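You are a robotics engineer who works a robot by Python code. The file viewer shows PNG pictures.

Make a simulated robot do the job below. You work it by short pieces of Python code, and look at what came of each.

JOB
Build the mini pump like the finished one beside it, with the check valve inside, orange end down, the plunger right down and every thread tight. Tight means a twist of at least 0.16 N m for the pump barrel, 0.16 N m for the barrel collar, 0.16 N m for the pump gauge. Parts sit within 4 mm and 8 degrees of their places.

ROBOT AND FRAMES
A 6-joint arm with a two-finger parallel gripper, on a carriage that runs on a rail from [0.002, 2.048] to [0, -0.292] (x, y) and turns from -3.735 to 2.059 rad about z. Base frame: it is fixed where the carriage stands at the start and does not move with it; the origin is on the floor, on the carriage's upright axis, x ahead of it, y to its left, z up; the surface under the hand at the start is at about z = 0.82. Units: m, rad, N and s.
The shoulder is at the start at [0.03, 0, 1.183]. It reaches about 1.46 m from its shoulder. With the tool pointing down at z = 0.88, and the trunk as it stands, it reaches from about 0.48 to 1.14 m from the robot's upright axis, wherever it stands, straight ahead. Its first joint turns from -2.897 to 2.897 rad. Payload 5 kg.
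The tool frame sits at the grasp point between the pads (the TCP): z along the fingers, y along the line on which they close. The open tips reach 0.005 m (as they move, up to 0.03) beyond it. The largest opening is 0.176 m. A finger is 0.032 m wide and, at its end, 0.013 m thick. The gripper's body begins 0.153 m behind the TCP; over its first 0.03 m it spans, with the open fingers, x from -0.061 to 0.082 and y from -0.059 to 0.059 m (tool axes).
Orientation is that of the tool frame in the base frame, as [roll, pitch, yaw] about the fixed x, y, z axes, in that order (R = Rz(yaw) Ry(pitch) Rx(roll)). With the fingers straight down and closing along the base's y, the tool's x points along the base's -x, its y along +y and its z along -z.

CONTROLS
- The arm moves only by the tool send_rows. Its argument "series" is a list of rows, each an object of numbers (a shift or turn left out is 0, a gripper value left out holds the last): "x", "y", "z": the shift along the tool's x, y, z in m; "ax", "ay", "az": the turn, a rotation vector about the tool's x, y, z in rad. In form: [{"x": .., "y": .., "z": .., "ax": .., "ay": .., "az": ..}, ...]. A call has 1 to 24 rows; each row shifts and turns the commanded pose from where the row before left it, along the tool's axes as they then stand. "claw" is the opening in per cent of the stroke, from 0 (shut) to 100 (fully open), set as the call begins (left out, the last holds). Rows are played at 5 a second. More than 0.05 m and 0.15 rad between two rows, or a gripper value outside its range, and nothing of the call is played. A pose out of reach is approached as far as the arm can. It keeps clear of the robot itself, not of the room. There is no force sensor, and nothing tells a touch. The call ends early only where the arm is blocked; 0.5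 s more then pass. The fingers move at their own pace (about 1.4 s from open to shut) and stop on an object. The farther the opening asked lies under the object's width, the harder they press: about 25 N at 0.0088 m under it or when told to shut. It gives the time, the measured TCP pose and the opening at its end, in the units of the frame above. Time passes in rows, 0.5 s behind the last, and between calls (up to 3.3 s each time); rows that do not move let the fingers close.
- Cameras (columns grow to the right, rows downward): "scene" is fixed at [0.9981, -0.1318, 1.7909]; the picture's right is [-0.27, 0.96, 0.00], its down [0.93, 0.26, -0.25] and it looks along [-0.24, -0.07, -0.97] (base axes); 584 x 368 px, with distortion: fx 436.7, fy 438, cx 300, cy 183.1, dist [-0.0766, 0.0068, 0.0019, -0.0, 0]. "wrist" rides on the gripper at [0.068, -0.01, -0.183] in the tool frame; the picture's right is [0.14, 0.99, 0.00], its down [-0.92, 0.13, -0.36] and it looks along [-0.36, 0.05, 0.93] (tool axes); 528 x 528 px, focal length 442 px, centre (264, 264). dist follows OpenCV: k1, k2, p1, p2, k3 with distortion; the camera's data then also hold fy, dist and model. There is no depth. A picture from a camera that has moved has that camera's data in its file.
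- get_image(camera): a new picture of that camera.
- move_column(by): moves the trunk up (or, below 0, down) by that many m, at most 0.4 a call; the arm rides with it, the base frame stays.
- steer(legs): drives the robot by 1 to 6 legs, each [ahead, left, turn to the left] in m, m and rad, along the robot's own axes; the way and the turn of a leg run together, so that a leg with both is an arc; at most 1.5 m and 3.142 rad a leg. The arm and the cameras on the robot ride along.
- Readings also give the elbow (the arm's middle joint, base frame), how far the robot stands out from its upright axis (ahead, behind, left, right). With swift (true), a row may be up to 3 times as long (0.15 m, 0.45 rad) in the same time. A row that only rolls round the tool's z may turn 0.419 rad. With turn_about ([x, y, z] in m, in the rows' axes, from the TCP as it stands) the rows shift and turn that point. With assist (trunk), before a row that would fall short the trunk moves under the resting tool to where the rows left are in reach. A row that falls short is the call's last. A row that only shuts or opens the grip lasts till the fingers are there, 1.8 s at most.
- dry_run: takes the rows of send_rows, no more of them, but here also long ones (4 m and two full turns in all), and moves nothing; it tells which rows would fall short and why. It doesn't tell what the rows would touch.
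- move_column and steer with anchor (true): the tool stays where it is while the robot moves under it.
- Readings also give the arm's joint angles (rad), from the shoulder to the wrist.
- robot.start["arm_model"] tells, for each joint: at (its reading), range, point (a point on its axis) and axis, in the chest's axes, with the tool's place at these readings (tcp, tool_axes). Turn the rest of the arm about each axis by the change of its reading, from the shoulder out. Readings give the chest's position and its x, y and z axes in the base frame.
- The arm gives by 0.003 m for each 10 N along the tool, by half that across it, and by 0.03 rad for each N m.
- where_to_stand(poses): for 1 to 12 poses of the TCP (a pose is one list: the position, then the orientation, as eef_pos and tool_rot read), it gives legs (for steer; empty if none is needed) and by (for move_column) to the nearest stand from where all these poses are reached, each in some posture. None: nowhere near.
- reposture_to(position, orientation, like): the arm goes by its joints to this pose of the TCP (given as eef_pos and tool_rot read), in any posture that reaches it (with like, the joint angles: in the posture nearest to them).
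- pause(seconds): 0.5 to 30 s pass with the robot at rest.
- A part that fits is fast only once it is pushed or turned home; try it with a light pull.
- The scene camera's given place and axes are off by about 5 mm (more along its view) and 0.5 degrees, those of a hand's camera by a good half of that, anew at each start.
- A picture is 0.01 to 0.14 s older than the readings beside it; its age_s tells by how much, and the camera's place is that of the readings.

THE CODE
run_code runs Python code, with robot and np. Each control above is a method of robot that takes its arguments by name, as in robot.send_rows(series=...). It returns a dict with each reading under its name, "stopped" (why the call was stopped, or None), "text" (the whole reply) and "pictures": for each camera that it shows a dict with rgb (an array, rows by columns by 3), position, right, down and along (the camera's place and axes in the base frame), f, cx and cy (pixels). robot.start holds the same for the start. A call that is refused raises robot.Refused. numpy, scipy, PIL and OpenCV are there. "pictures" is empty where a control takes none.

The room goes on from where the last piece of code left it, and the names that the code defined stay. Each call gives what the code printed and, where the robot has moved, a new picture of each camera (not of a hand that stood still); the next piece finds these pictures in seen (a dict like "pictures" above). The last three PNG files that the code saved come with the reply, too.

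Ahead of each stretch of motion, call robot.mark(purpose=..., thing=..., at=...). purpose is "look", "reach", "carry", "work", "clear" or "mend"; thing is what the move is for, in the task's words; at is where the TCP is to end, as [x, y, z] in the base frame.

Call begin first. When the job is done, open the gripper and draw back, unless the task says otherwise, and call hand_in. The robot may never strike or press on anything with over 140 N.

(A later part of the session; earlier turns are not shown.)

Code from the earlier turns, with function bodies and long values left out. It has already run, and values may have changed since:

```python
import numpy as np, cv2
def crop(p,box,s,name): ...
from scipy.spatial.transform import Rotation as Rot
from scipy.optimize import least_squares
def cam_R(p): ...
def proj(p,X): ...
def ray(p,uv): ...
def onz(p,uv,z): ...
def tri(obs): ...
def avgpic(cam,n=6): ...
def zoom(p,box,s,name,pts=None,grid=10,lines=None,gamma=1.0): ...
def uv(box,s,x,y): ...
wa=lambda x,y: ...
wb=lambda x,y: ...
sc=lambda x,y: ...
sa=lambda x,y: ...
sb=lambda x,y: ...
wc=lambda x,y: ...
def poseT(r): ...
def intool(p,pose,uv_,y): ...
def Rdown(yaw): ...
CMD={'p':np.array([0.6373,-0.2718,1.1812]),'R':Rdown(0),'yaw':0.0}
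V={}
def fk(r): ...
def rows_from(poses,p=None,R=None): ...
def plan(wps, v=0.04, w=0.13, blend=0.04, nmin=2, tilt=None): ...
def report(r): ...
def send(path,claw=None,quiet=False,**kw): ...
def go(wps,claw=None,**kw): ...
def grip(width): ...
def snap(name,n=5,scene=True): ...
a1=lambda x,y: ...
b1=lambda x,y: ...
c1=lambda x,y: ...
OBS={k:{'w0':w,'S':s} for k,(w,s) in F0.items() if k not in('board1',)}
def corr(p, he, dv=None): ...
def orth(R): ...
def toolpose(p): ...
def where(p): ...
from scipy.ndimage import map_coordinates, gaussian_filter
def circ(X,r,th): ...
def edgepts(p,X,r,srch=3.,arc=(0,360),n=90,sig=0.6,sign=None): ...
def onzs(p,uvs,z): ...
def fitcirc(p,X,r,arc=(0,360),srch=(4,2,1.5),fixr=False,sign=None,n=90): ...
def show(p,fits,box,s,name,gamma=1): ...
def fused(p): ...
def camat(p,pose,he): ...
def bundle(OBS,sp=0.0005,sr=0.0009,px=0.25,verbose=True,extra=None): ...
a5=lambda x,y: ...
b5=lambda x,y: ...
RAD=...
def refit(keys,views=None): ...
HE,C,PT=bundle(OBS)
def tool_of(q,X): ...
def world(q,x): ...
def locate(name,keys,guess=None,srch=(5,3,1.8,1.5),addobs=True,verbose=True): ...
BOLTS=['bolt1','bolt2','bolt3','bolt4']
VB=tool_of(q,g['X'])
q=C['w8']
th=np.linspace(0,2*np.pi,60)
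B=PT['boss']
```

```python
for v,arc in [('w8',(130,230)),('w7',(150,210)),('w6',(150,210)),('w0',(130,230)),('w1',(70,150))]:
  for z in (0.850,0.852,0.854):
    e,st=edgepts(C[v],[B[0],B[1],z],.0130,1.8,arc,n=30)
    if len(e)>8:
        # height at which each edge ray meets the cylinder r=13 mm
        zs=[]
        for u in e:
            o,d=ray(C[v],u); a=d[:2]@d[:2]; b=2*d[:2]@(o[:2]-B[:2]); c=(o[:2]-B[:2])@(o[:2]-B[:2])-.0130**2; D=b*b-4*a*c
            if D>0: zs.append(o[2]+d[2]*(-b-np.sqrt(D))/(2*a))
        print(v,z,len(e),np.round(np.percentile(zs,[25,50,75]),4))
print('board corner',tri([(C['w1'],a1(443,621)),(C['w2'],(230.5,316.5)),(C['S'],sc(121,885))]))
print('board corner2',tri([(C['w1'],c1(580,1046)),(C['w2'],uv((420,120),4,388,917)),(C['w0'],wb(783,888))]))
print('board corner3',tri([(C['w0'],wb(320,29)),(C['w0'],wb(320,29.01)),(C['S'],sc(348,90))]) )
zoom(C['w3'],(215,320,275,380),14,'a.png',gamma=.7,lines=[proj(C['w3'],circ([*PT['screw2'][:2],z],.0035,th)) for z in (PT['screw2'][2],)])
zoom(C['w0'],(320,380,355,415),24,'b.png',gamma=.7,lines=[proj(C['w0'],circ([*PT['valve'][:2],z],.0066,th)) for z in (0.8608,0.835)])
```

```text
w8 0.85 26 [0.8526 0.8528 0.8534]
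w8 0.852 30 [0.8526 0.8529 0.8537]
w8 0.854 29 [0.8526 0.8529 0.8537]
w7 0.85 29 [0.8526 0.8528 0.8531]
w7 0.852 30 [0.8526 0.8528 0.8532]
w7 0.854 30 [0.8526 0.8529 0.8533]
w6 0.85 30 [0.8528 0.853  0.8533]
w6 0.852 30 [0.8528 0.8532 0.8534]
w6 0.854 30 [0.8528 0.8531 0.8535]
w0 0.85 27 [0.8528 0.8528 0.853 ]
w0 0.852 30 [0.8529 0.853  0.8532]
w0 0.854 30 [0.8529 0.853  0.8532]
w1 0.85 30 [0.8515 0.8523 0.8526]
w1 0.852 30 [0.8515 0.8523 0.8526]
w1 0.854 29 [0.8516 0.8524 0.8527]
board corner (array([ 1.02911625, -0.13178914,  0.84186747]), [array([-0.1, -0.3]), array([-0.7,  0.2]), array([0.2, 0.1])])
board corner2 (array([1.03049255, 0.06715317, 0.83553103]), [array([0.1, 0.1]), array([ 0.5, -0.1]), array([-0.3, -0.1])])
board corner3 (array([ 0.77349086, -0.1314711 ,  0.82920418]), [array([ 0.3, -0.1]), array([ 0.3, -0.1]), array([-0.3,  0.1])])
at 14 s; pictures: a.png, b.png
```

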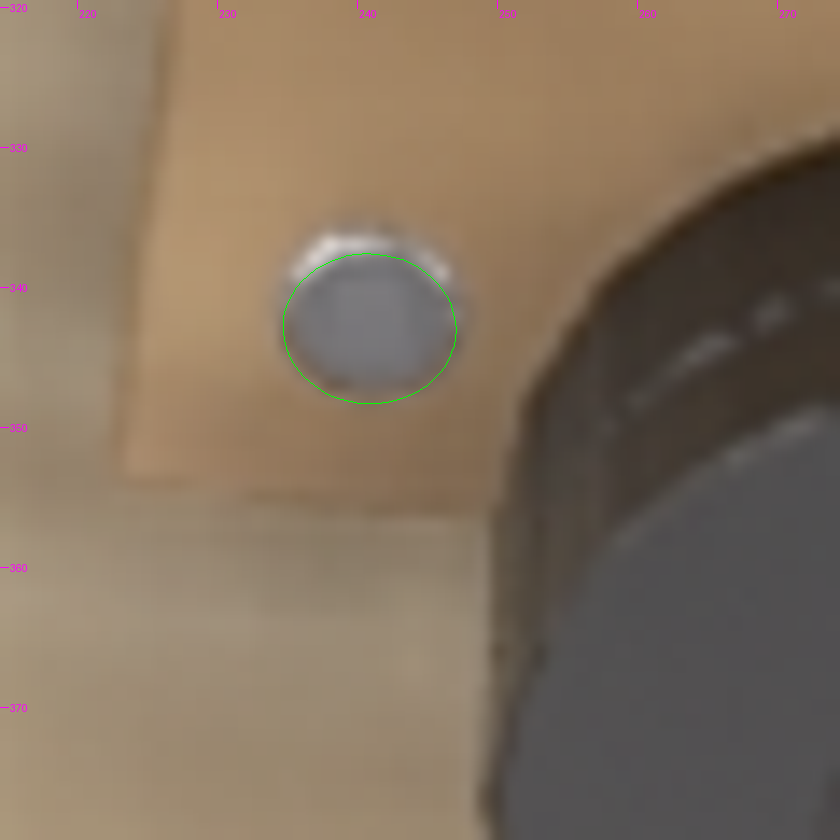

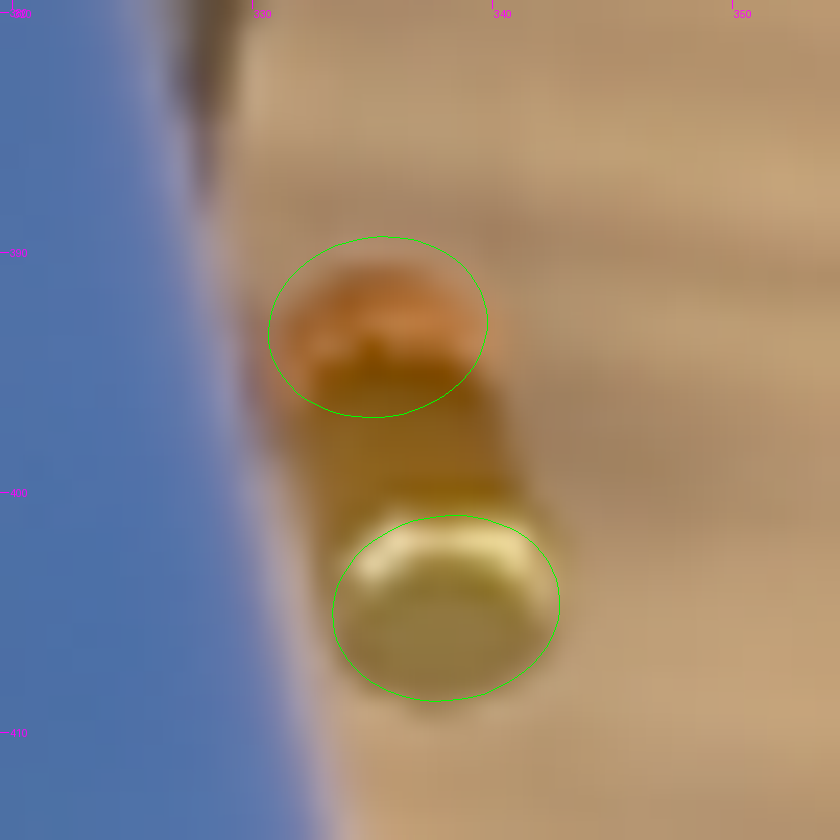

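```python
G=PT['gauge']
robot.mark(purpose='reach',thing='pump gauge',at=[float(G[0]),float(G[1]),0.878])
path=plan([(0.961,-0.3332,0.95,0.0),(0.80,-0.27,0.97,0.5),(G[0],G[1],0.945,0.8)],v=0.04,blend=0.05)
print(len(path),robot.dry_run(series=rows_from([(a[:3],Rdown(a[3])) for a in path]))['text'])
r=send(path,claw=100*0.058/0.176)
p=snap('w9'); RAD['holder']=.0118
q=camat(p,fused(p),HE); zoom(q,(0,0,528,528),2.2,'a.png',grid=20,pts=proj(q,list(PT.values())))
```

```text
12 every row is in reach
t 16.6 stop None pos [ 0.7935 -0.1119  0.9445] err mm [ 0.1  0.2 -0.5] fk-cmd [-0.4  2.   0.1] rot err [-0.004   0.0016  0.0026] w 0.0583 q [0.141, 0.728, 0.0, 1.805, -0.009, 0.611, -0.937] chest 1.1833
w9 cam in cmd tool [ 0.0666 -0.009  -0.1831]
at 17 s; pictures: scene, wrist, a.png
```

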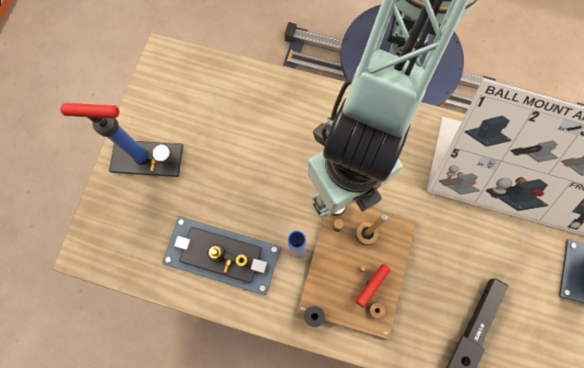

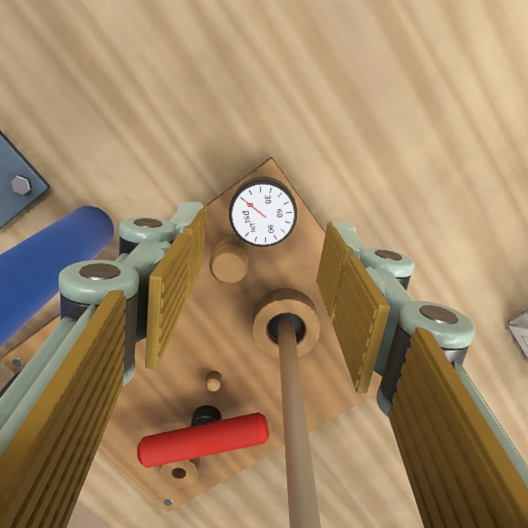

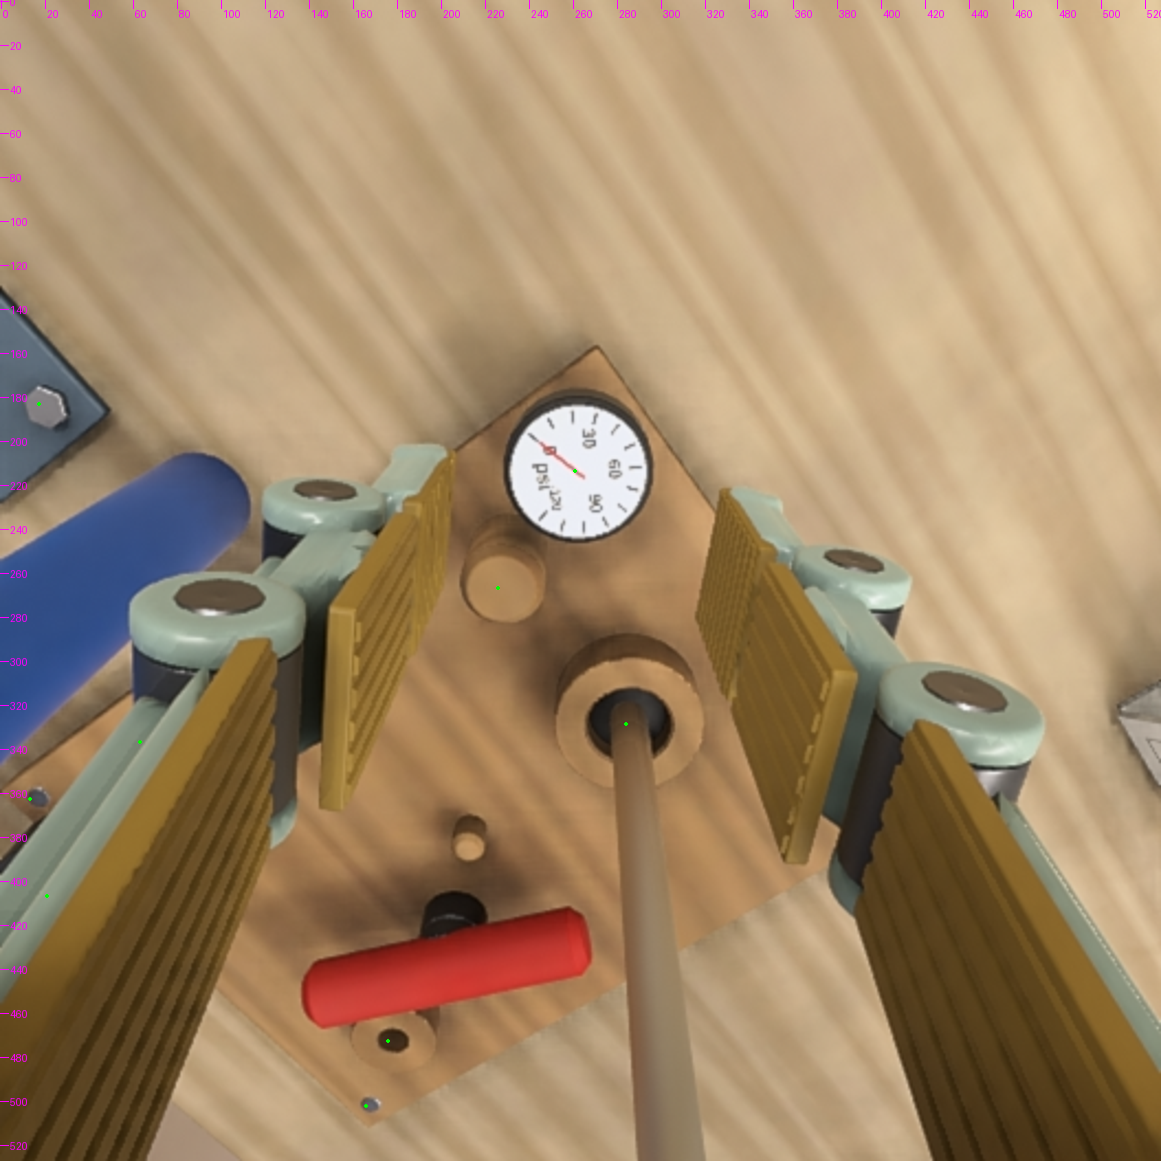

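```python
C['w9']=q
def addobs(k,v,r,uv0=None,arc=(0,360),srch=(4,2,1.5),sign=None):
    X=PT[k] if uv0 is None else onz(C[v],uv0,PT[k][2])
    f=fitcirc(C[v],X,r,arc=arc,srch=srch,sign=sign)
    if f is None: print(k,v,'failed'); return
    print(k,v,f['uv'].round(1),round(f['r']*1e3,2),round(f['inl'],2)); OBS.setdefault(k,{})[v]=tuple(f['uv']); return f
fs=[addobs('gauge','w9',.0187,(263,214),sign=(-1,-1,-1)),addobs('holder','w9',.0125,(286,329),srch=(2,1.5),sign=(1,1,1)),addobs('bolt3','w9',.0058,(20.5,185),srch=(2,1.5)),addobs('gholder','w9',.0058,(178.5,472.5),srch=(2,1.5)),addobs('screw','w9',.0035,(167.5,502),srch=(1.8,1.5))]
addobs('gauge','w0',.0187,sign=(-1,-1,-1),srch=(2,1.5)); addobs('holder','w0',.0125,srch=(2,1.5),sign=(1,1,1)); addobs('holder','w1',.0125,srch=(2,1.5),sign=(1,1,1))
RAD['gauge']=.0187; RAD['holder']=.0125
HE,C,PT=bundle(OBS)
show(C['w9'],fs,(200,160,340,370),5,'a.png')
print(tool_of(C['w9'],PT['gauge']))
```

```text
gauge w9 [262.6 214.8] 18.73 1.0
holder w9 [286.  329.6] 13.69 0.9
bolt3 w9 [ 20.2 184.8] 5.86 0.87
gholder w9 [178.4 472.8] 5.81 1.0
screw w9 [167.5 502.1] 3.61 0.93
gauge w0 [371.6 304.1] 19.01 1.0
holder w0 [421.9 332.7] 13.57 0.91
holder w1 [382.2  43.4] 13.73 0.97
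he [-0.0015 -0.0037  0.0011  0.0015  0.0007 -0.0002] [0.0013 0.0013 0.0015 0.0008 0.0008 0.0024] 
scene [ 0.0021  0.0029  0.0043 -0.0001 -0.0034  0.0038]
w0 [-0.0002 -0.0001  0.0011 -0.0001  0.0001 -0.0001] -cmd [ 0.1 -0.1  0.2] [-0.0003 -0.0001  0.0005]
w1 [ 0.0004  0.0001 -0.     -0.0001  0.0006 -0.0002] -cmd [-2.9 -1.3  0.7] [-0.0001  0.0004 -0.0029]
w2 [ 0.0004 -0.0001 -0.0008  0.0002 -0.0001 -0.0001] -cmd [ 0.5 -0.3 -0.6] [ 0.002  -0.0023 -0.0028]
w3 [-0.0004 -0.0001  0.0003  0.     -0.0002  0.0003] -cmd [-0.7  0.8 -1. ] [ 0.0014 -0.0027 -0.0017]
w5 [ 0.0002  0.0002 -0.0004 -0.0002  0.     -0.0001] -cmd [-0.6  0.4 -0.7] [ 0.0031  0.0001 -0.0019]
w6 [-0.0001  0.0001  0.0004  0.0001  0.0001 -0.    ] -cmd [-0.2 -0.4 -0.7] [ 0.0016  0.0008 -0.0021]
w7 [-0.0002 -0.0001 -0.0003  0.0002 -0.0003 -0.0002] -cmd [-0.1 -0.4  0.7] [ 0.0019  0.0028 -0.0017]
w8 [-0.0001  0.0002  0.0003 -0.0001 -0.      0.    ] -cmd [0.7 0.1 0.4] [ 0.0018  0.0007 -0.002 ]
w9 [ 0.0002 -0.     -0.0004  0.     -0.0001  0.0004] -cmd [-0.1  1.3  0.2] [-0.0038  0.0019  0.0024]
bolt1 [ 0.9165 -0.4334  0.8329] {'w0': (0.1, -0.0), 'S': (0.1, -0.0), 'w5': (0.0, -0.0), 'w6': (-0.1, 0.1), 'w7': (0.0, 0.0), 'w8': (0.0, -0.0)}
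bolt2 [ 1.0026 -0.4334  0.8328] {'w0': (0.1, 0.1), 'S': (-0.2, 0.1), 'w5': (0.0, -0.1), 'w6': (0.1, 0.0), 'w7': (-0.0, -0.0), 'w8': (-0.0, -0.0)}
bolt3 [ 0.9164 -0.2168  0.8328] {'w0': (-0.0, -0.0), 'S': (0.2, 0.1), 'w5': (0.1, 0.0), 'w6': (0.1, -0.0), 'w7': (-0.0, 0.1), 'w8': (-0.0, -0.0), 'w9': (0.0, -0.2)}
bolt4 [ 1.0024 -0.2169  0.833 ] {'w0': (0.0, 0.1), 'S': (0.0, 0.1), 'w1': (0.2, -0.1), 'w5': (-0.0, 0.0), 'w2': (0.0, 0.2), 'w3': (-0.1, 0.1), 'w6': (-0.1, -0.1), 'w7': (-0.1, -0.0), 'w8': (0.1, -0.2)}
boss [ 0.9595 -0.3325  0.8645] {'w0': (-0.0, 0.1), 'S': (-0.1, -0.1), 'w1': (0.1, -0.1), 'w5': (-0.0, 0.1)}
gport [ 0.9594 -0.2745  0.8587] {'w0': (0.0, -0.0), 'S': (0.0, 0.0), 'w1': (0.0, -0.2), 'w5': (-0.1, -0.0), 'w6': (-0.0, -0.0), 'w7': (0.1, -0.1), 'w8': (-0.1, 0.2)}
gauge [ 0.7917 -0.1121  0.8683] {'w0': (-0.1, 0.0), 'S': (-0.0, 0.0), 'w9': (0.0, 0.0)}
peg [ 0.8292 -0.0975  0.8694] {'w0': (0.1, -0.0), 'S': (0.1, 0.0), 'w1': (-0.1, 0.0)}
holder [ 0.8295 -0.0323  0.8543] {'w0': (-0.1, -0.2), 'S': (0.1, 0.1), 'w1': (0.0, -0.1), 'w9': (-0.1, 0.1)}
rodtop [ 0.8295 -0.0321  1.049 ] {'w0': (0.0, -0.0), 'S': (-0.1, 0.0)}
gholder [0.9794 0.0278 0.8492] {'w0': (-0.1, -0.1), 'S': (0.2, 0.1), 'w1': (0.1, -0.2), 'w2': (0.0, 0.0), 'w9': (-0.2, -0.0)}
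screw [1.0186 0.0568 0.8372] {'w0': (0.2, -0.4), 'S': (-0.1, -0.2), 'w1': (-0.3, -0.1), 'w2': (-0.1, 0.3), 'w9': (0.2, 0.1)}
valve [ 0.9545 -0.1201  0.8606] {'w0': (0.2, 0.0), 'S': (-0.2, 0.1), 'w1': (0.0, 0.0), 'w2': (-0.0, -0.1), 'w3': (0.0, 0.0)}
collar [ 1.026  -0.0952  0.8566] {'w0': (-0.4, 0.7), 'S': (-0.0, -0.3), 'w1': (-0.1, 0.4), 'w3': (0.2, -0.3)}
barreltop [ 0.9029 -0.1674  1.0128] {'w0': (-0.1, 0.0), 'S': (0.0, -0.1), 'w1': (0.0, 0.0)}
screw2 [ 1.0184 -0.1226  0.8383] {'w1': (0.1, 0.5), 'S': (0.0, -0.2), 'w3': (-0.1, 0.2), 'w2': (0.0, -0.5)}
[0.00175612 0.00037715 0.07694012]
at 17 s; pictures: a.png
```

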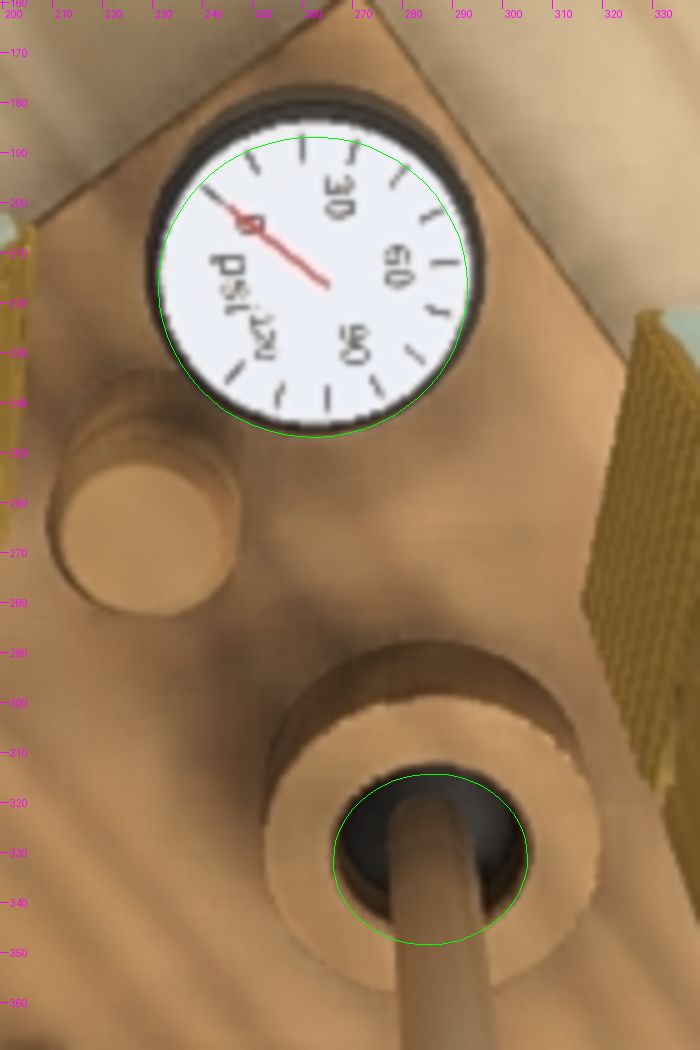

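```python
zoom(V['w9'],(190,190,350,300),7,'a.png')
for v,w,pts in [('w9',.0583,[(205.8,205),(327.5,222),(316,280.5)]),('w1',.0356,[a1(355,412),a1(872,488),a1(802,890)]),('w0',.1761,[wc(363,182),uv((420,230),5,232,128),uv((420,230),5,131,438),wc(378,597)])]:
    q=C[v]
    for z in ((0.018,0.021,0.024,0.027) if v!='w0' else (0,0.003,0.006)):
        out=[]
        for u in pts:
            o,d=ray(q,u); o=tool_of(q,o); d=q['pose'][1].T@d; out.append(((o+d*(z-o[2])/d[2])[:2]*1e3).round(1).tolist())
        print(v,w,z,out)
```

```text
w9 0.0583 0.018 [[18.1, -28.6], [18.0, 28.9], [-12.3, 29.0]]
w9 0.0583 0.021 [[17.3, -28.9], [17.2, 29.5], [-13.5, 29.6]]
w9 0.0583 0.024 [[16.6, -29.2], [16.4, 30.1], [-14.7, 30.2]]
w9 0.0583 0.027 [[15.8, -29.4], [15.7, 30.6], [-15.9, 30.8]]
w1 0.0356 0.018 [[18.1, -17.2], [17.8, 17.8], [-11.7, 17.9]]
w1 0.0356 0.021 [[17.3, -17.3], [17.0, 18.2], [-13.0, 18.3]]
w1 0.0356 0.024 [[16.6, -17.4], [16.2, 18.6], [-14.2, 18.8]]
w1 0.0356 0.027 [[15.8, -17.5], [15.5, 19.0], [-15.4, 19.2]]
w0 0.1761 0 [[16.4, -87.7], [16.3, 89.0], [-14.8, 89.0], [-15.2, -87.4]]
w0 0.1761 0.003 [[15.5, -89.0], [15.4, 90.6], [-16.2, 90.6], [-16.6, -88.6]]
w0 0.1761 0.006 [[14.6, -90.3], [14.6, 92.2], [-17.6, 92.2], [-18.0, -89.9]]
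at 17 s; pictures: a.png
```

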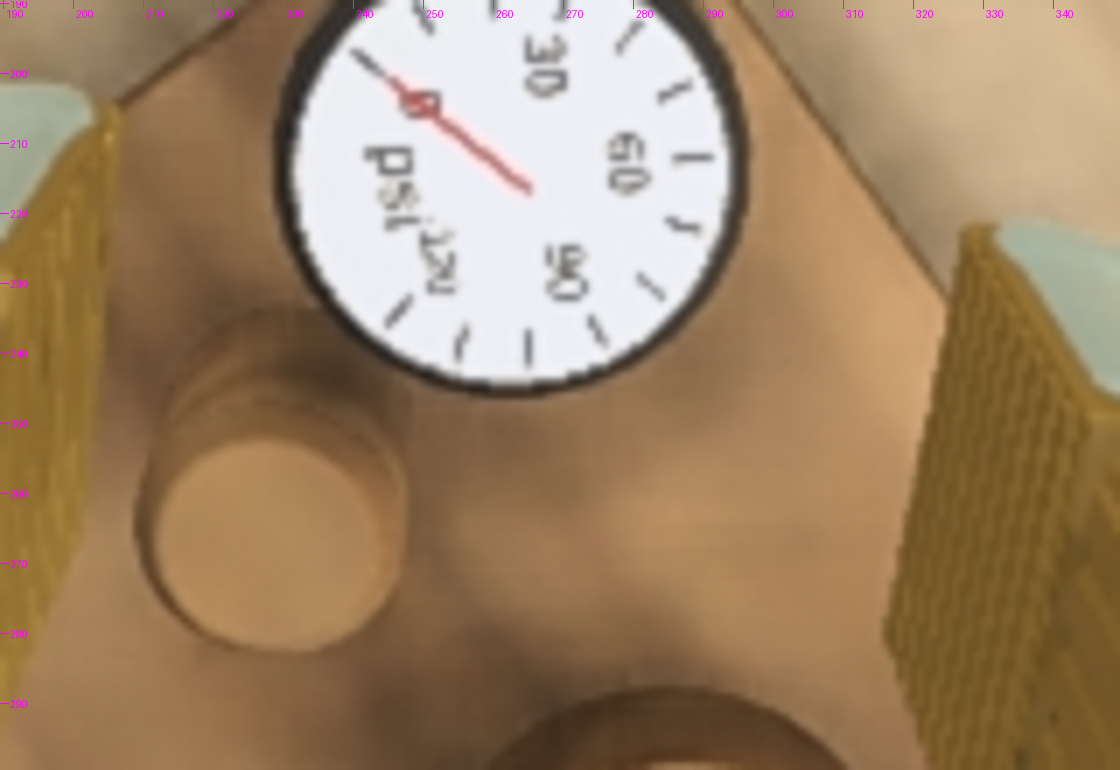

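```python
def intoolz(he,u,z):
    q=camat(V['w0'],(np.zeros(3),np.eye(3)),he); o,d=ray(q,u); return o+d*(z-o[2])/d[2]
def fingers(he,C,X):
    r=[]
    for a,b,z in [((205.8,205),(327.5,222),.026),(a1(355,412),a1(872,488),.027),((254.5,212.5),(280.5,216),.027)]:
        r.append((intoolz(he,a,z)[1]+intoolz(he,b,z)[1])/2/.0003)
    return np.array(r)
HE,C,PT=bundle(OBS,verbose=False,extra=fingers)
G=PT['gauge']; print(G,PT['gport'],PT['boss'],C['w9']['pose'][0]-V['w9']['cmd']['p'])
r=go([(G[0],G[1]-0.0005,0.91,0.8),(G[0],G[1]-0.0005,0.882,0.8)],v=0.018,blend=0.01)
p=snap('w10'); q=locate('w10',['gauge','bolt3','gholder','screw'])
print('gauge in tool',tool_of(q,G).round(4))
show(q,[dict(X=G,r=.0187)],(180,170,350,340),6,'a.png')
```

```text
he [-0.0013 -0.0037  0.0006  0.0015  0.      0.0002] [0.0013 0.0013 0.0014 0.0008 0.0004 0.0024] 
scene [ 0.0022  0.0028  0.0039 -0.0008 -0.0035  0.0043]
[ 0.79193217 -0.11264622  0.86789752] [ 0.95949023 -0.27513075  0.85836198] [ 0.95953415 -0.33311582  0.86413312] [-0.00035768  0.00116093  0.00016297]
t 18.1 stop None pos [ 0.7909 -0.1132  0.8811] err mm [-1.  -0.1 -0.9] fk-cmd [-1.9 -0.2 -1.2] rot err [-0.001   0.0032  0.0006] w 0.0583 q [0.148, 0.805, 0.0, 1.822, 0.0, 0.52, -0.949] chest 1.1833
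w10 cam in cmd tool [ 0.068  -0.0113 -0.1828]
w10 tcp [ 0.7911 -0.1129  0.8813] -cmd [-0.8  0.3 -0.7] rot [0.0005 0.0045 0.0014] {'gauge': [0.0, 0.0]}
gauge in tool [-0.0008 -0.0005  0.0134]
at 18 s; pictures: scene, wrist, a.png
```

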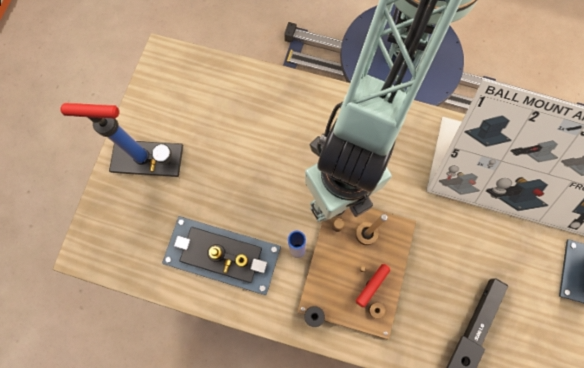

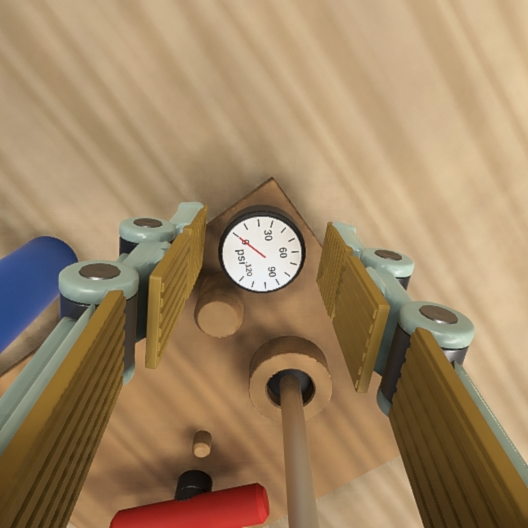

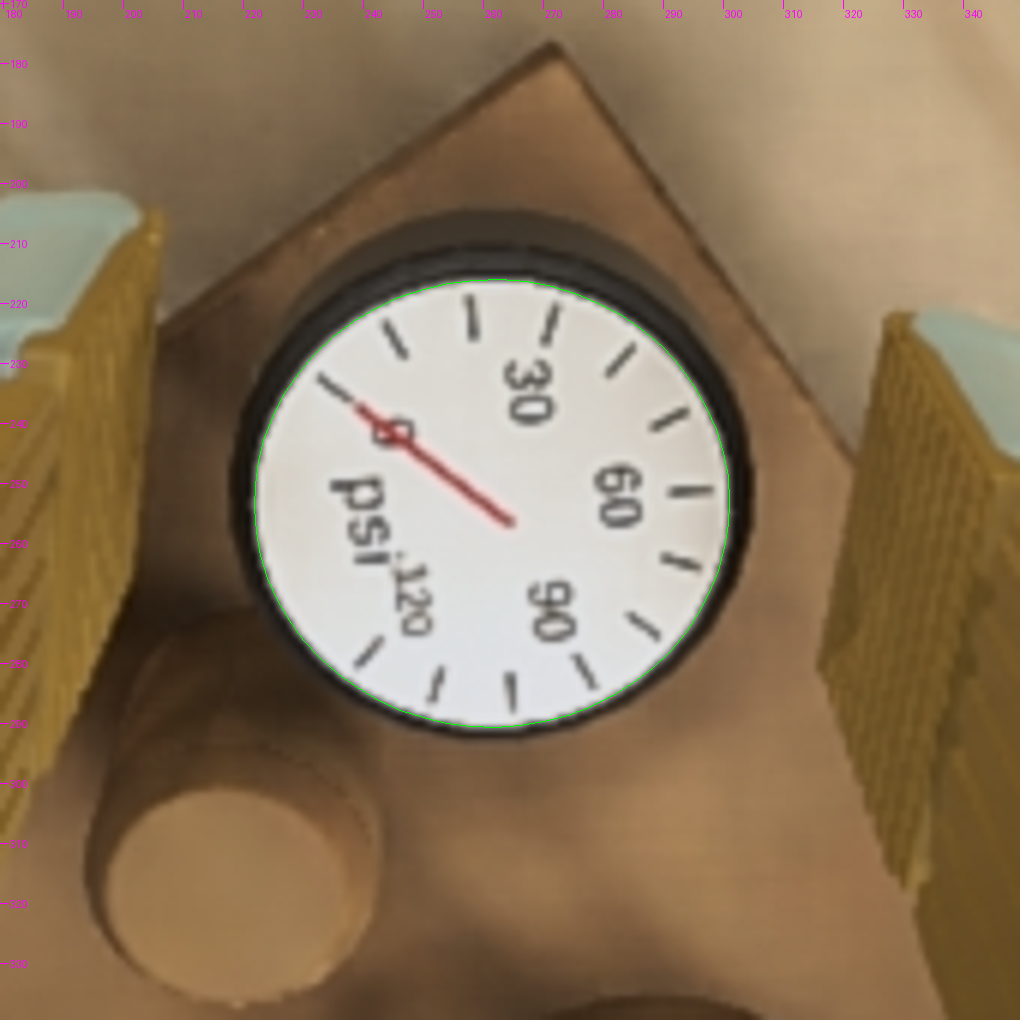

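```python
d=Rdown(0.8)@np.array([-0.0008,-0.0003,0]); a=np.r_[CMD['p']+d,0.8]
r=send([a,a,a],claw=100*0.030/0.176)
p=snap('w11'); RAD['holder']=.0137; q=locate('w11',['holder'],addobs=False)
f=fitcirc(q,PT['gauge'],.0187,sign=(-1,-1,-1)); print(tool_of(q,f['X']).round(4),f['r'],f['inl'])
show(q,[f],(180,170,350,340),6,'a.png')
```

```text
t 19.3 stop None pos [ 0.7911 -0.1124  0.8826] err mm [-1.6  0.4  0.6] fk-cmd [-1.1  0.  -0.7] rot err [-0.001   0.0032  0.0006] w 0.041 q [0.147, 0.805, 0.0, 1.82, 0.0, 0.52, -0.948] chest 1.1833
w11 cam in cmd tool [ 0.0685 -0.0093 -0.1828]
w11 tcp [ 0.7918 -0.1129  0.8816] -cmd [-0.9 -0.1 -0.4] rot [0.0001 0.0032 0.001 ] {'holder': [-0.0, -0.0]}
[0.     0.0001 0.0137] 0.01871914127192173 1.0
at 19 s; pictures: scene, wrist, a.png
```

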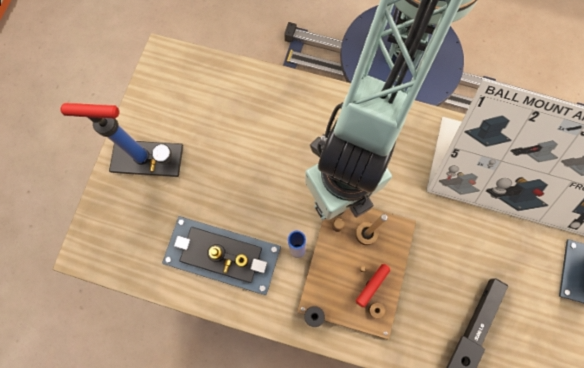

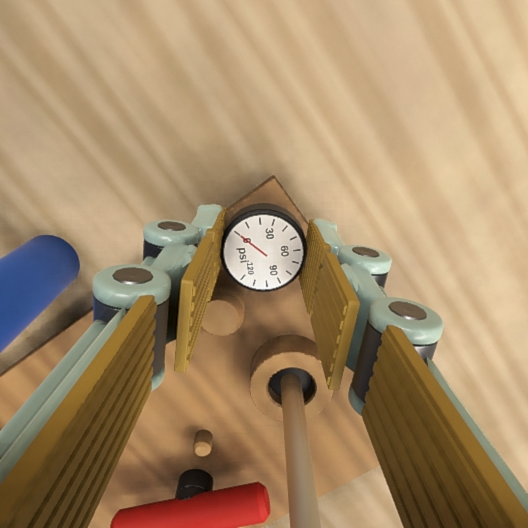

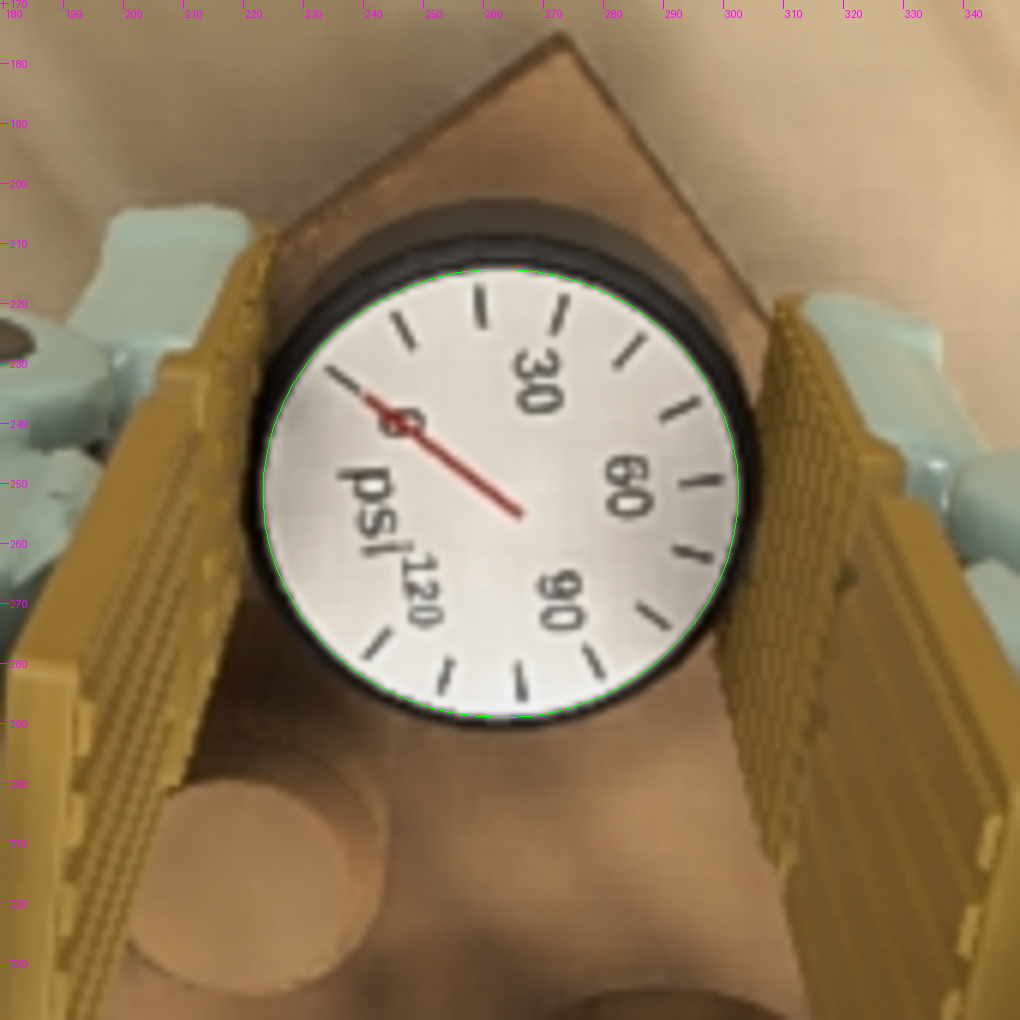

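```python
GP=PT['gport']; GT=np.array([0,0.0001,0.0137])
robot.mark(purpose='carry',thing='pump gauge',at=[float(GP[0]),float(GP[1]),0.903])
path=plan([(0.792,-0.115,0.945,0.8),(0.805,-0.27,0.96,1.6),(GP[0],GP[1],0.945,2.58),(GP[0],GP[1],0.910,2.58)],v=0.035,blend=0.04)
print(len(path),robot.dry_run(series=rows_from([(a[:3],Rdown(a[3])) for a in path]))['text'])
r=send(path)
p=snap('w12'); q=camat(p,fused(p),HE); C['w12']=q
zoom(q,(0,0,528,528),2.2,'a.png',grid=20,pts=proj(q,list(PT.values())))
```

```text
18 every row is in reach
t 23.4 stop None pos [ 0.9605 -0.2758  0.9103] err mm [ 1.  -0.7  0.3] fk-cmd [0.9 0.7 0.4] rot err [-0.0037 -0.0048 -0.0044] w 0.041 q [0.286, 0.998, 0.0, 1.236, -0.003, 0.904, -2.862] chest 1.1833
w12 cam in cmd tool [ 0.0682 -0.0096 -0.1845]
at 23 s; pictures: scene, wrist, a.png
```

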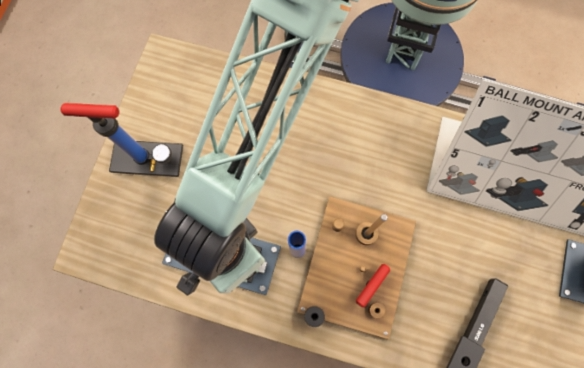

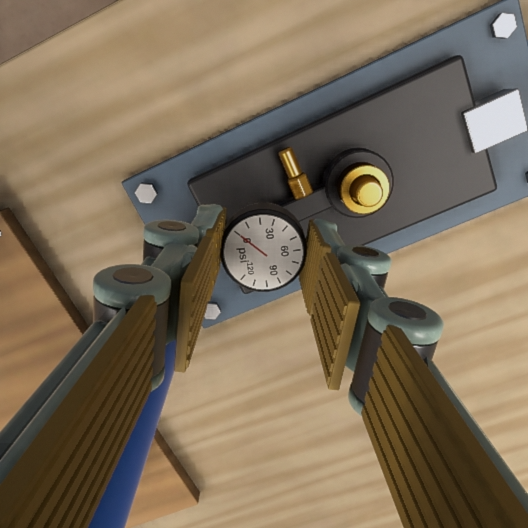

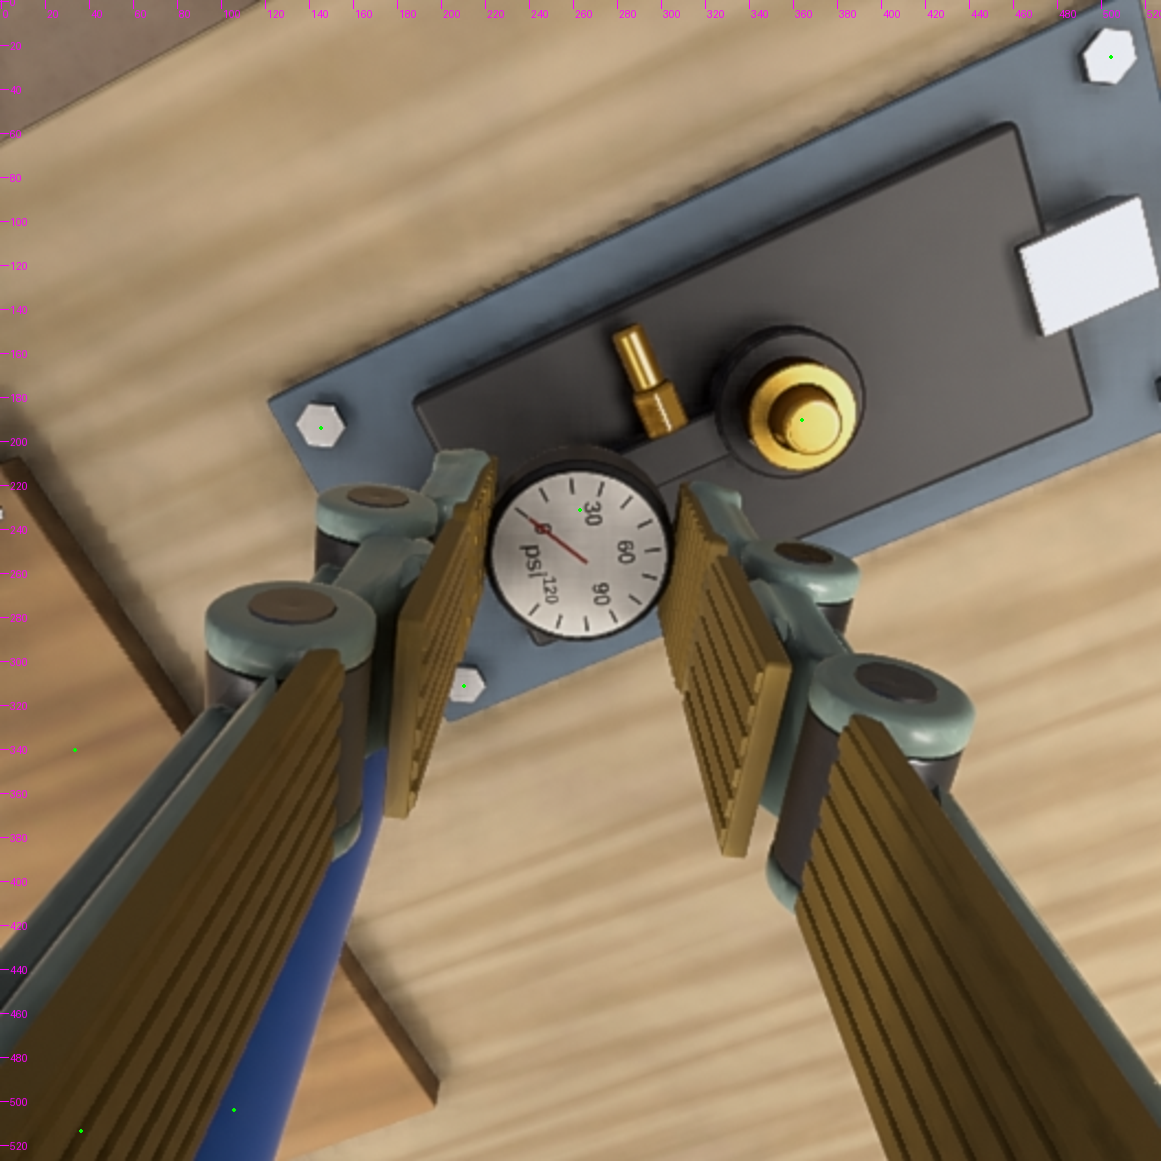

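```python
q=locate('w12',BOLTS+['boss'])
OBS['gauge'].pop('w11',None)
# seated valve top as a new landmark
PT['vtop']=np.array([*PT['boss'][:2],0.878]); RAD['vtop']=.0067
addobs('vtop','w8',.0067,srch=(2,1.5)); addobs('vtop','w12',.0067,srch=(2,1.5))
HE,C,PT=bundle(OBS,verbose=False,extra=fingers)
for k in ['boss','gport','vtop','barreltop']: print(k,PT[k].round(4))
q=C['w12']; print('pose-cmd',((q['pose'][0]-CMD['p'])*1e3).round(1),Rot.from_matrix(q['pose'][1]@CMD['R'].T).as_rotvec().round(4))
f=fitcirc(q,world(q,GT),.0187,sign=(-1,-1,-1)); GT=tool_of(q,f['X']); print('gauge in tool',GT.round(4),f['r'])
print('stem tip - port',((world(q,GT+[0,0,.032])-PT['gport'])*1e3).round(1))
```

```text
w12 tcp [ 0.96   -0.2748  0.9108] -cmd [0.5 0.3 0.8] rot [-0.0038 -0.0037 -0.0027] {'bolt2': [0.2, -0.1], 'bolt3': [-0.1, -0.1], 'bolt4': [0.2, 0.1], 'boss': [-0.4, 0.1]}
vtop w8 [263.  250.2] 6.68 0.84
vtop w12 [369.8 194.5] 6.26 0.81
he [-0.0016 -0.0041  0.0007  0.0012 -0.0001 -0.    ] [0.0012 0.001  0.0012 0.0004 0.0003 0.0022] 
scene [ 0.0022  0.0025  0.0041 -0.0012 -0.0034  0.004 ]
boss [ 0.9597 -0.3332  0.8644]
gport [ 0.9596 -0.2752  0.8586]
vtop [ 0.96   -0.3331  0.8776]
barreltop [ 0.9031 -0.1681  1.0127]
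pose-cmd [0.8 0.1 0.7] [-0.003  -0.0036 -0.0026]
gauge in tool [-0.0002  0.0001  0.0137] 0.018716382558549523
stem tip - port [0.7 0.  6.4]
at 23 s; pictures: none, as the robot has not moved
```

```python
r=go([(0.9589,-0.2752,0.906,2.58),(0.9589,-0.2752,0.9005,2.58)],v=0.003,blend=0.002)
def gcheck(name,keys=BOLTS+['boss']):
    p=snap(name); q=locate(name,keys,addobs=False)
    f=fitcirc(q,world(q,GT),.0187,sign=(-1,-1,-1)); print('gauge in tool',tool_of(q,f['X']).round(4),round(f['r'],5),'world - port',((f['X']-PT['gport'])*1e3).round(1))
    return q,f
q,f=gcheck('w13')
```

```text
t 24.8 stop None pos [ 0.96   -0.2755  0.9001] err mm [ 1.1 -0.3 -0.4] fk-cmd [ 1.3 -0.9  0.8] rot err [-0.0008 -0.0042 -0.0054] w 0.0406 q [0.288, 1.007, 0.0, 1.237, -0.002, 0.894, -2.862] chest 1.1833
w13 cam in cmd tool [ 0.069  -0.0092 -0.183 ]
w13 tcp [ 0.9597 -0.2751  0.9003] -cmd [ 0.8  0.1 -0.2] rot [-0.002  -0.0029 -0.0042] {'bolt2': [0.1, -0.0], 'bolt3': [-0.1, -0.0], 'bolt4': [0.2, 0.1], 'boss': [-0.2, -0.0]}
gauge in tool [0.0001 0.0001 0.0137] 0.01868 world - port [ 0.2 -0.  28.1]
at 25 s; pictures: scene, wrist
```

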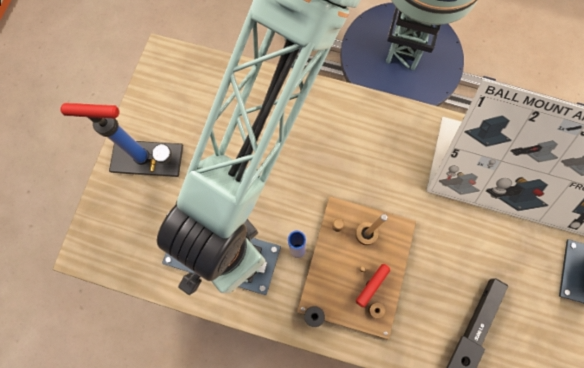

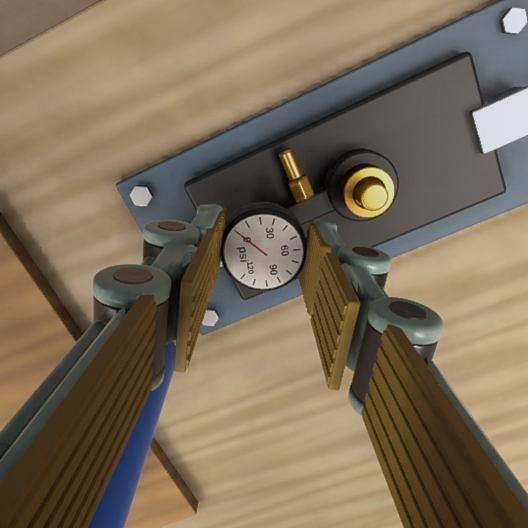

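```python
S=C['S']; 
# working base: corners seen in wrist views
q=C['w12']; z22=lambda x,y:uv((0,0),2.2,x,y)
cs=[tri([(C['w5'],b5(371,223)),(C['w12'],z22(1092,415))]),tri([(C['w5'],b5(356,528)),(C['w12'],z22(1015,125))]),tri([(C['w5'],b5(941,605)),(C['w12'],z22(413,401))])]
for c in cs: print(c[0].round(4),c[1])
print('fixture',tri([(C['w5'],b5(1047,661)),(C['w12'],z22(268,400))]), tri([(C['w5'],b5(1161,275)),(C['w12'],z22(447,721))]))
# edge based fit of rectangles in the scene picture
def line_edges(p,A,Bq,n=25,srch=2.5,mode='grad'):
    im=gaussian_filter(p['rgb'].astype(float),(0.5,0.5,0)); a,b=proj(p,[A,Bq]); t=(b-a)/np.linalg.norm(b-a); nn=np.array([t[1],-t[0]]); s=np.arange(-srch,srch+.01,.1); out=[]
    for f in np.linspace(.08,.92,n):
        c=proj(p,np.array(A)*(1-f)+np.array(Bq)*f)[0]; qq=c+s[:,None]*nn
        F=lambda z:np.stack([map_coordinates(im[...,k],[z[:,1],z[:,0]],order=1) for k in range(3)],1)
        m=np.linalg.norm(F(qq+.5*nn)-F(qq-.5*nn),axis=1); i=m.argmax()
        if 1<i<len(s)-2: out.append(qq[i])
    return np.array(out)
zoom(S,(100,130,195,185),13,'a.png',gamma=.7,grid=5)
zoom(S,(55,95,130,145),16,'b.png',gamma=.6,grid=5)
```

```text
[ 0.9204 -0.408   0.8352] [array([-0.1,  0. ]), array([-0.1,  0.1])]
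[ 0.9982 -0.4073  0.8375] [array([ 0.4, -0.1]), array([ 0.4, -0.4])]
[ 0.9987 -0.2441  0.8363] [array([-0.2,  0. ]), array([-0.2,  0.2])]
fixture (array([ 1.01434978, -0.20586264,  0.82760834]), [array([-0.7,  0. ]), array([-0.5,  0.5])]) (array([ 0.90475952, -0.20485732,  0.82527328]), [array([ 0.2, -0. ]), array([ 0.1, -0.1])])
at 25 s; pictures: a.png, b.png
```

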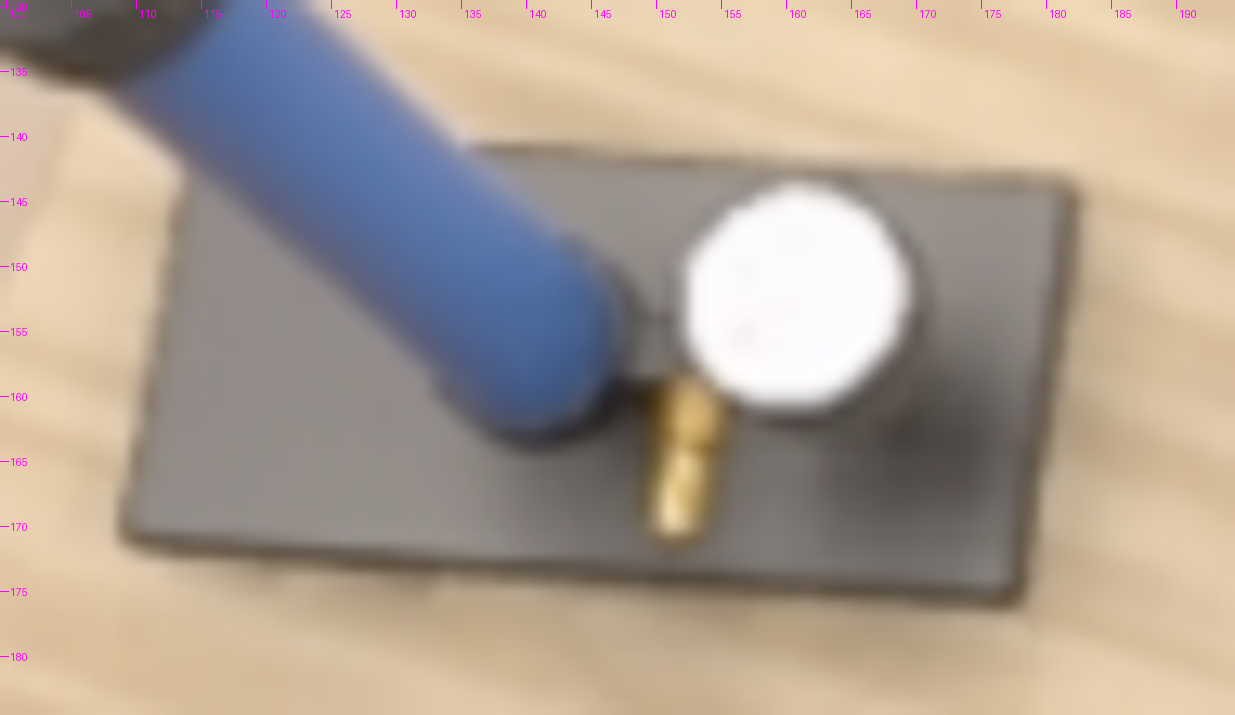

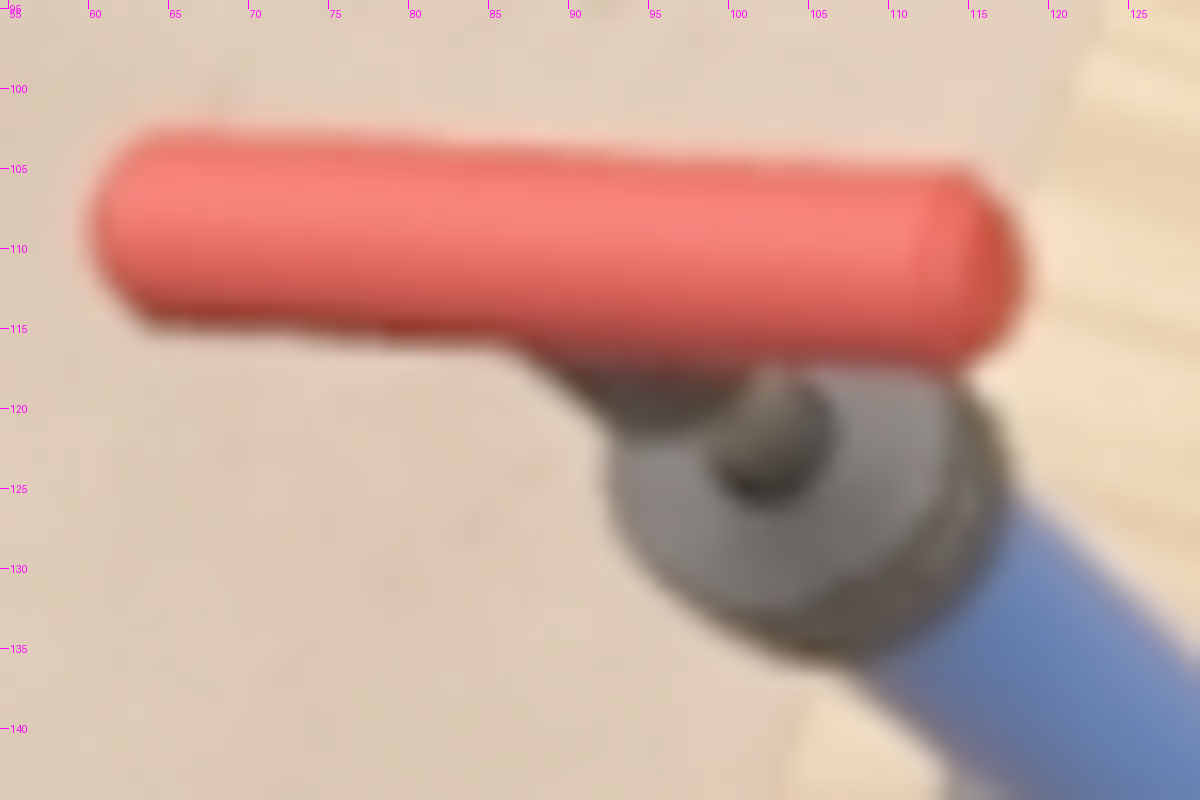

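```python
ra=lambda x,y:uv((100,130),13,x,y); rb=lambda x,y:uv((55,95),16,x,y)
# working base corners in scene on z=.8365
wcs=[onz(S,u,.8365) for u in (sa(328,172),sa(960,360),sa(868,670),sa(222,478))]
print(np.round(wcs,4)); ctr=np.mean(wcs,0); print(ctr,PT['boss']-ctr,PT['gport']-ctr)
# table height from barrel foot
for v,arc in [('w2',(20,120)),('w3',(20,120)),('w0',(130,230)),('w9',(200,300))]:
    for z in (0.820,0.823,0.826):
        f=fitcirc(C[v],[*PT['barreltop'][:2],z],.016,arc=arc,fixr=True,srch=(3,2),n=30)
        if f: print(v,z,((f['X']-PT['barreltop'])[:2]*1e3).round(1))
for zr in (0.829,0.832):
    loc=np.array([w-ctr for w in wcs])[1:]; us=[ra(1068,186),ra(1020,600),ra(124,540)]
    res=lambda x:(proj(S,loc@Rot.from_euler('z',x[2]).as_matrix().T+[x[0],x[1],zr])-us).ravel()
    s=least_squares(res,[.765,-.56,-.2]); RZ=Rot.from_euler('z',s.x[2]).as_matrix(); o=np.array([s.x[0],s.x[1],zr]); print('ref',s.x,s.fun.round(1))
    def hgt(base,u):
        b=o+RZ@((base-ctr)*[1,1,0]); t=least_squares(lambda h:proj(S,b+[0,0,h[0]])[0]-u,[.1]); return round(t.x[0]+.8365,4),t.fun.round(1)
    print('gauge',hgt(PT['gport'],ra(795,296)),'collar top',hgt(PT['boss'],rb(775,440)),'handle axis',hgt(PT['boss'],rb(555,252)),'hub bottom',hgt(PT['boss'],rb(670,345)))
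    h=hgt(PT['boss'],rb(555,252))[0]-.8365+zr; e=onz(S,rb(1000,275),h)-onz(S,rb(120,228),h); print('handle dir',np.degrees(np.arctan2(e[1],e[0])),np.linalg.norm(e),'plate',90+np.degrees(s.x[2]))
e=wcs[1]-wcs[0]+wcs[2]-wcs[3]; print('work plate dir',np.degrees(np.arctan2(e[1],e[0])))
```

```text
[[ 0.9211 -0.4068  0.8365]
 [ 0.9215 -0.2442  0.8365]
 [ 0.9974 -0.2435  0.8365]
 [ 0.9983 -0.407   0.8365]]
[ 0.95957314 -0.32536887  0.8365    ] [ 9.28515104e-05 -7.88095136e-03  2.78700532e-02] [3.68547317e-05 5.01870040e-02 2.20927658e-02]
w2 0.82 [0.7 0.3]
w2 0.823 [0.6 0.5]
w2 0.826 [0.4 0.7]
w3 0.82 [0.8 0.1]
w3 0.823 [0.5 0.4]
w3 0.826 [0.4 0.7]
w0 0.82 [2.9 0.8]
w0 0.823 [1.1 0.1]
w0 0.826 [-0.6 -0.5]
w9 0.82 [ 2.3 -0.4]
w9 0.823 [ 0.9 -0.2]
w9 0.826 [-0.5 -0.1]
ref [ 0.79781899 -0.56589205  0.211     ] [ 0.4  0.2 -0.2 -0.3 -0.2  0.2]
gauge (np.float64(0.8828), array([-0.1,  0.1])) collar top (np.float64(1.0502), array([-0.2,  0.2])) handle axis (np.float64(1.1053), array([ 0.1, -0.1])) hub bottom (np.float64(1.0781), array([-0.2,  0.2]))
handle dir 101.97164539256204 0.10085639560182996 plate 102.08940952176474
ref [ 0.79839908 -0.56463804  0.21077582] [ 0.5  0.1 -0.2 -0.3 -0.3  0.2]
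gauge (np.float64(0.8827), array([-0.1,  0.1])) collar top (np.float64(1.0493), array([-0.2,  0.2])) handle axis (np.float64(1.1043), array([ 0.1, -0.1])) hub bottom (np.float64(1.0771), array([-0.2,  0.3]))
handle dir 101.97164539256194 0.10056409347468624 plate 102.07656484537962
work plate dir 90.09287504975293
at 25 s; pictures: none, as the robot has not moved
```

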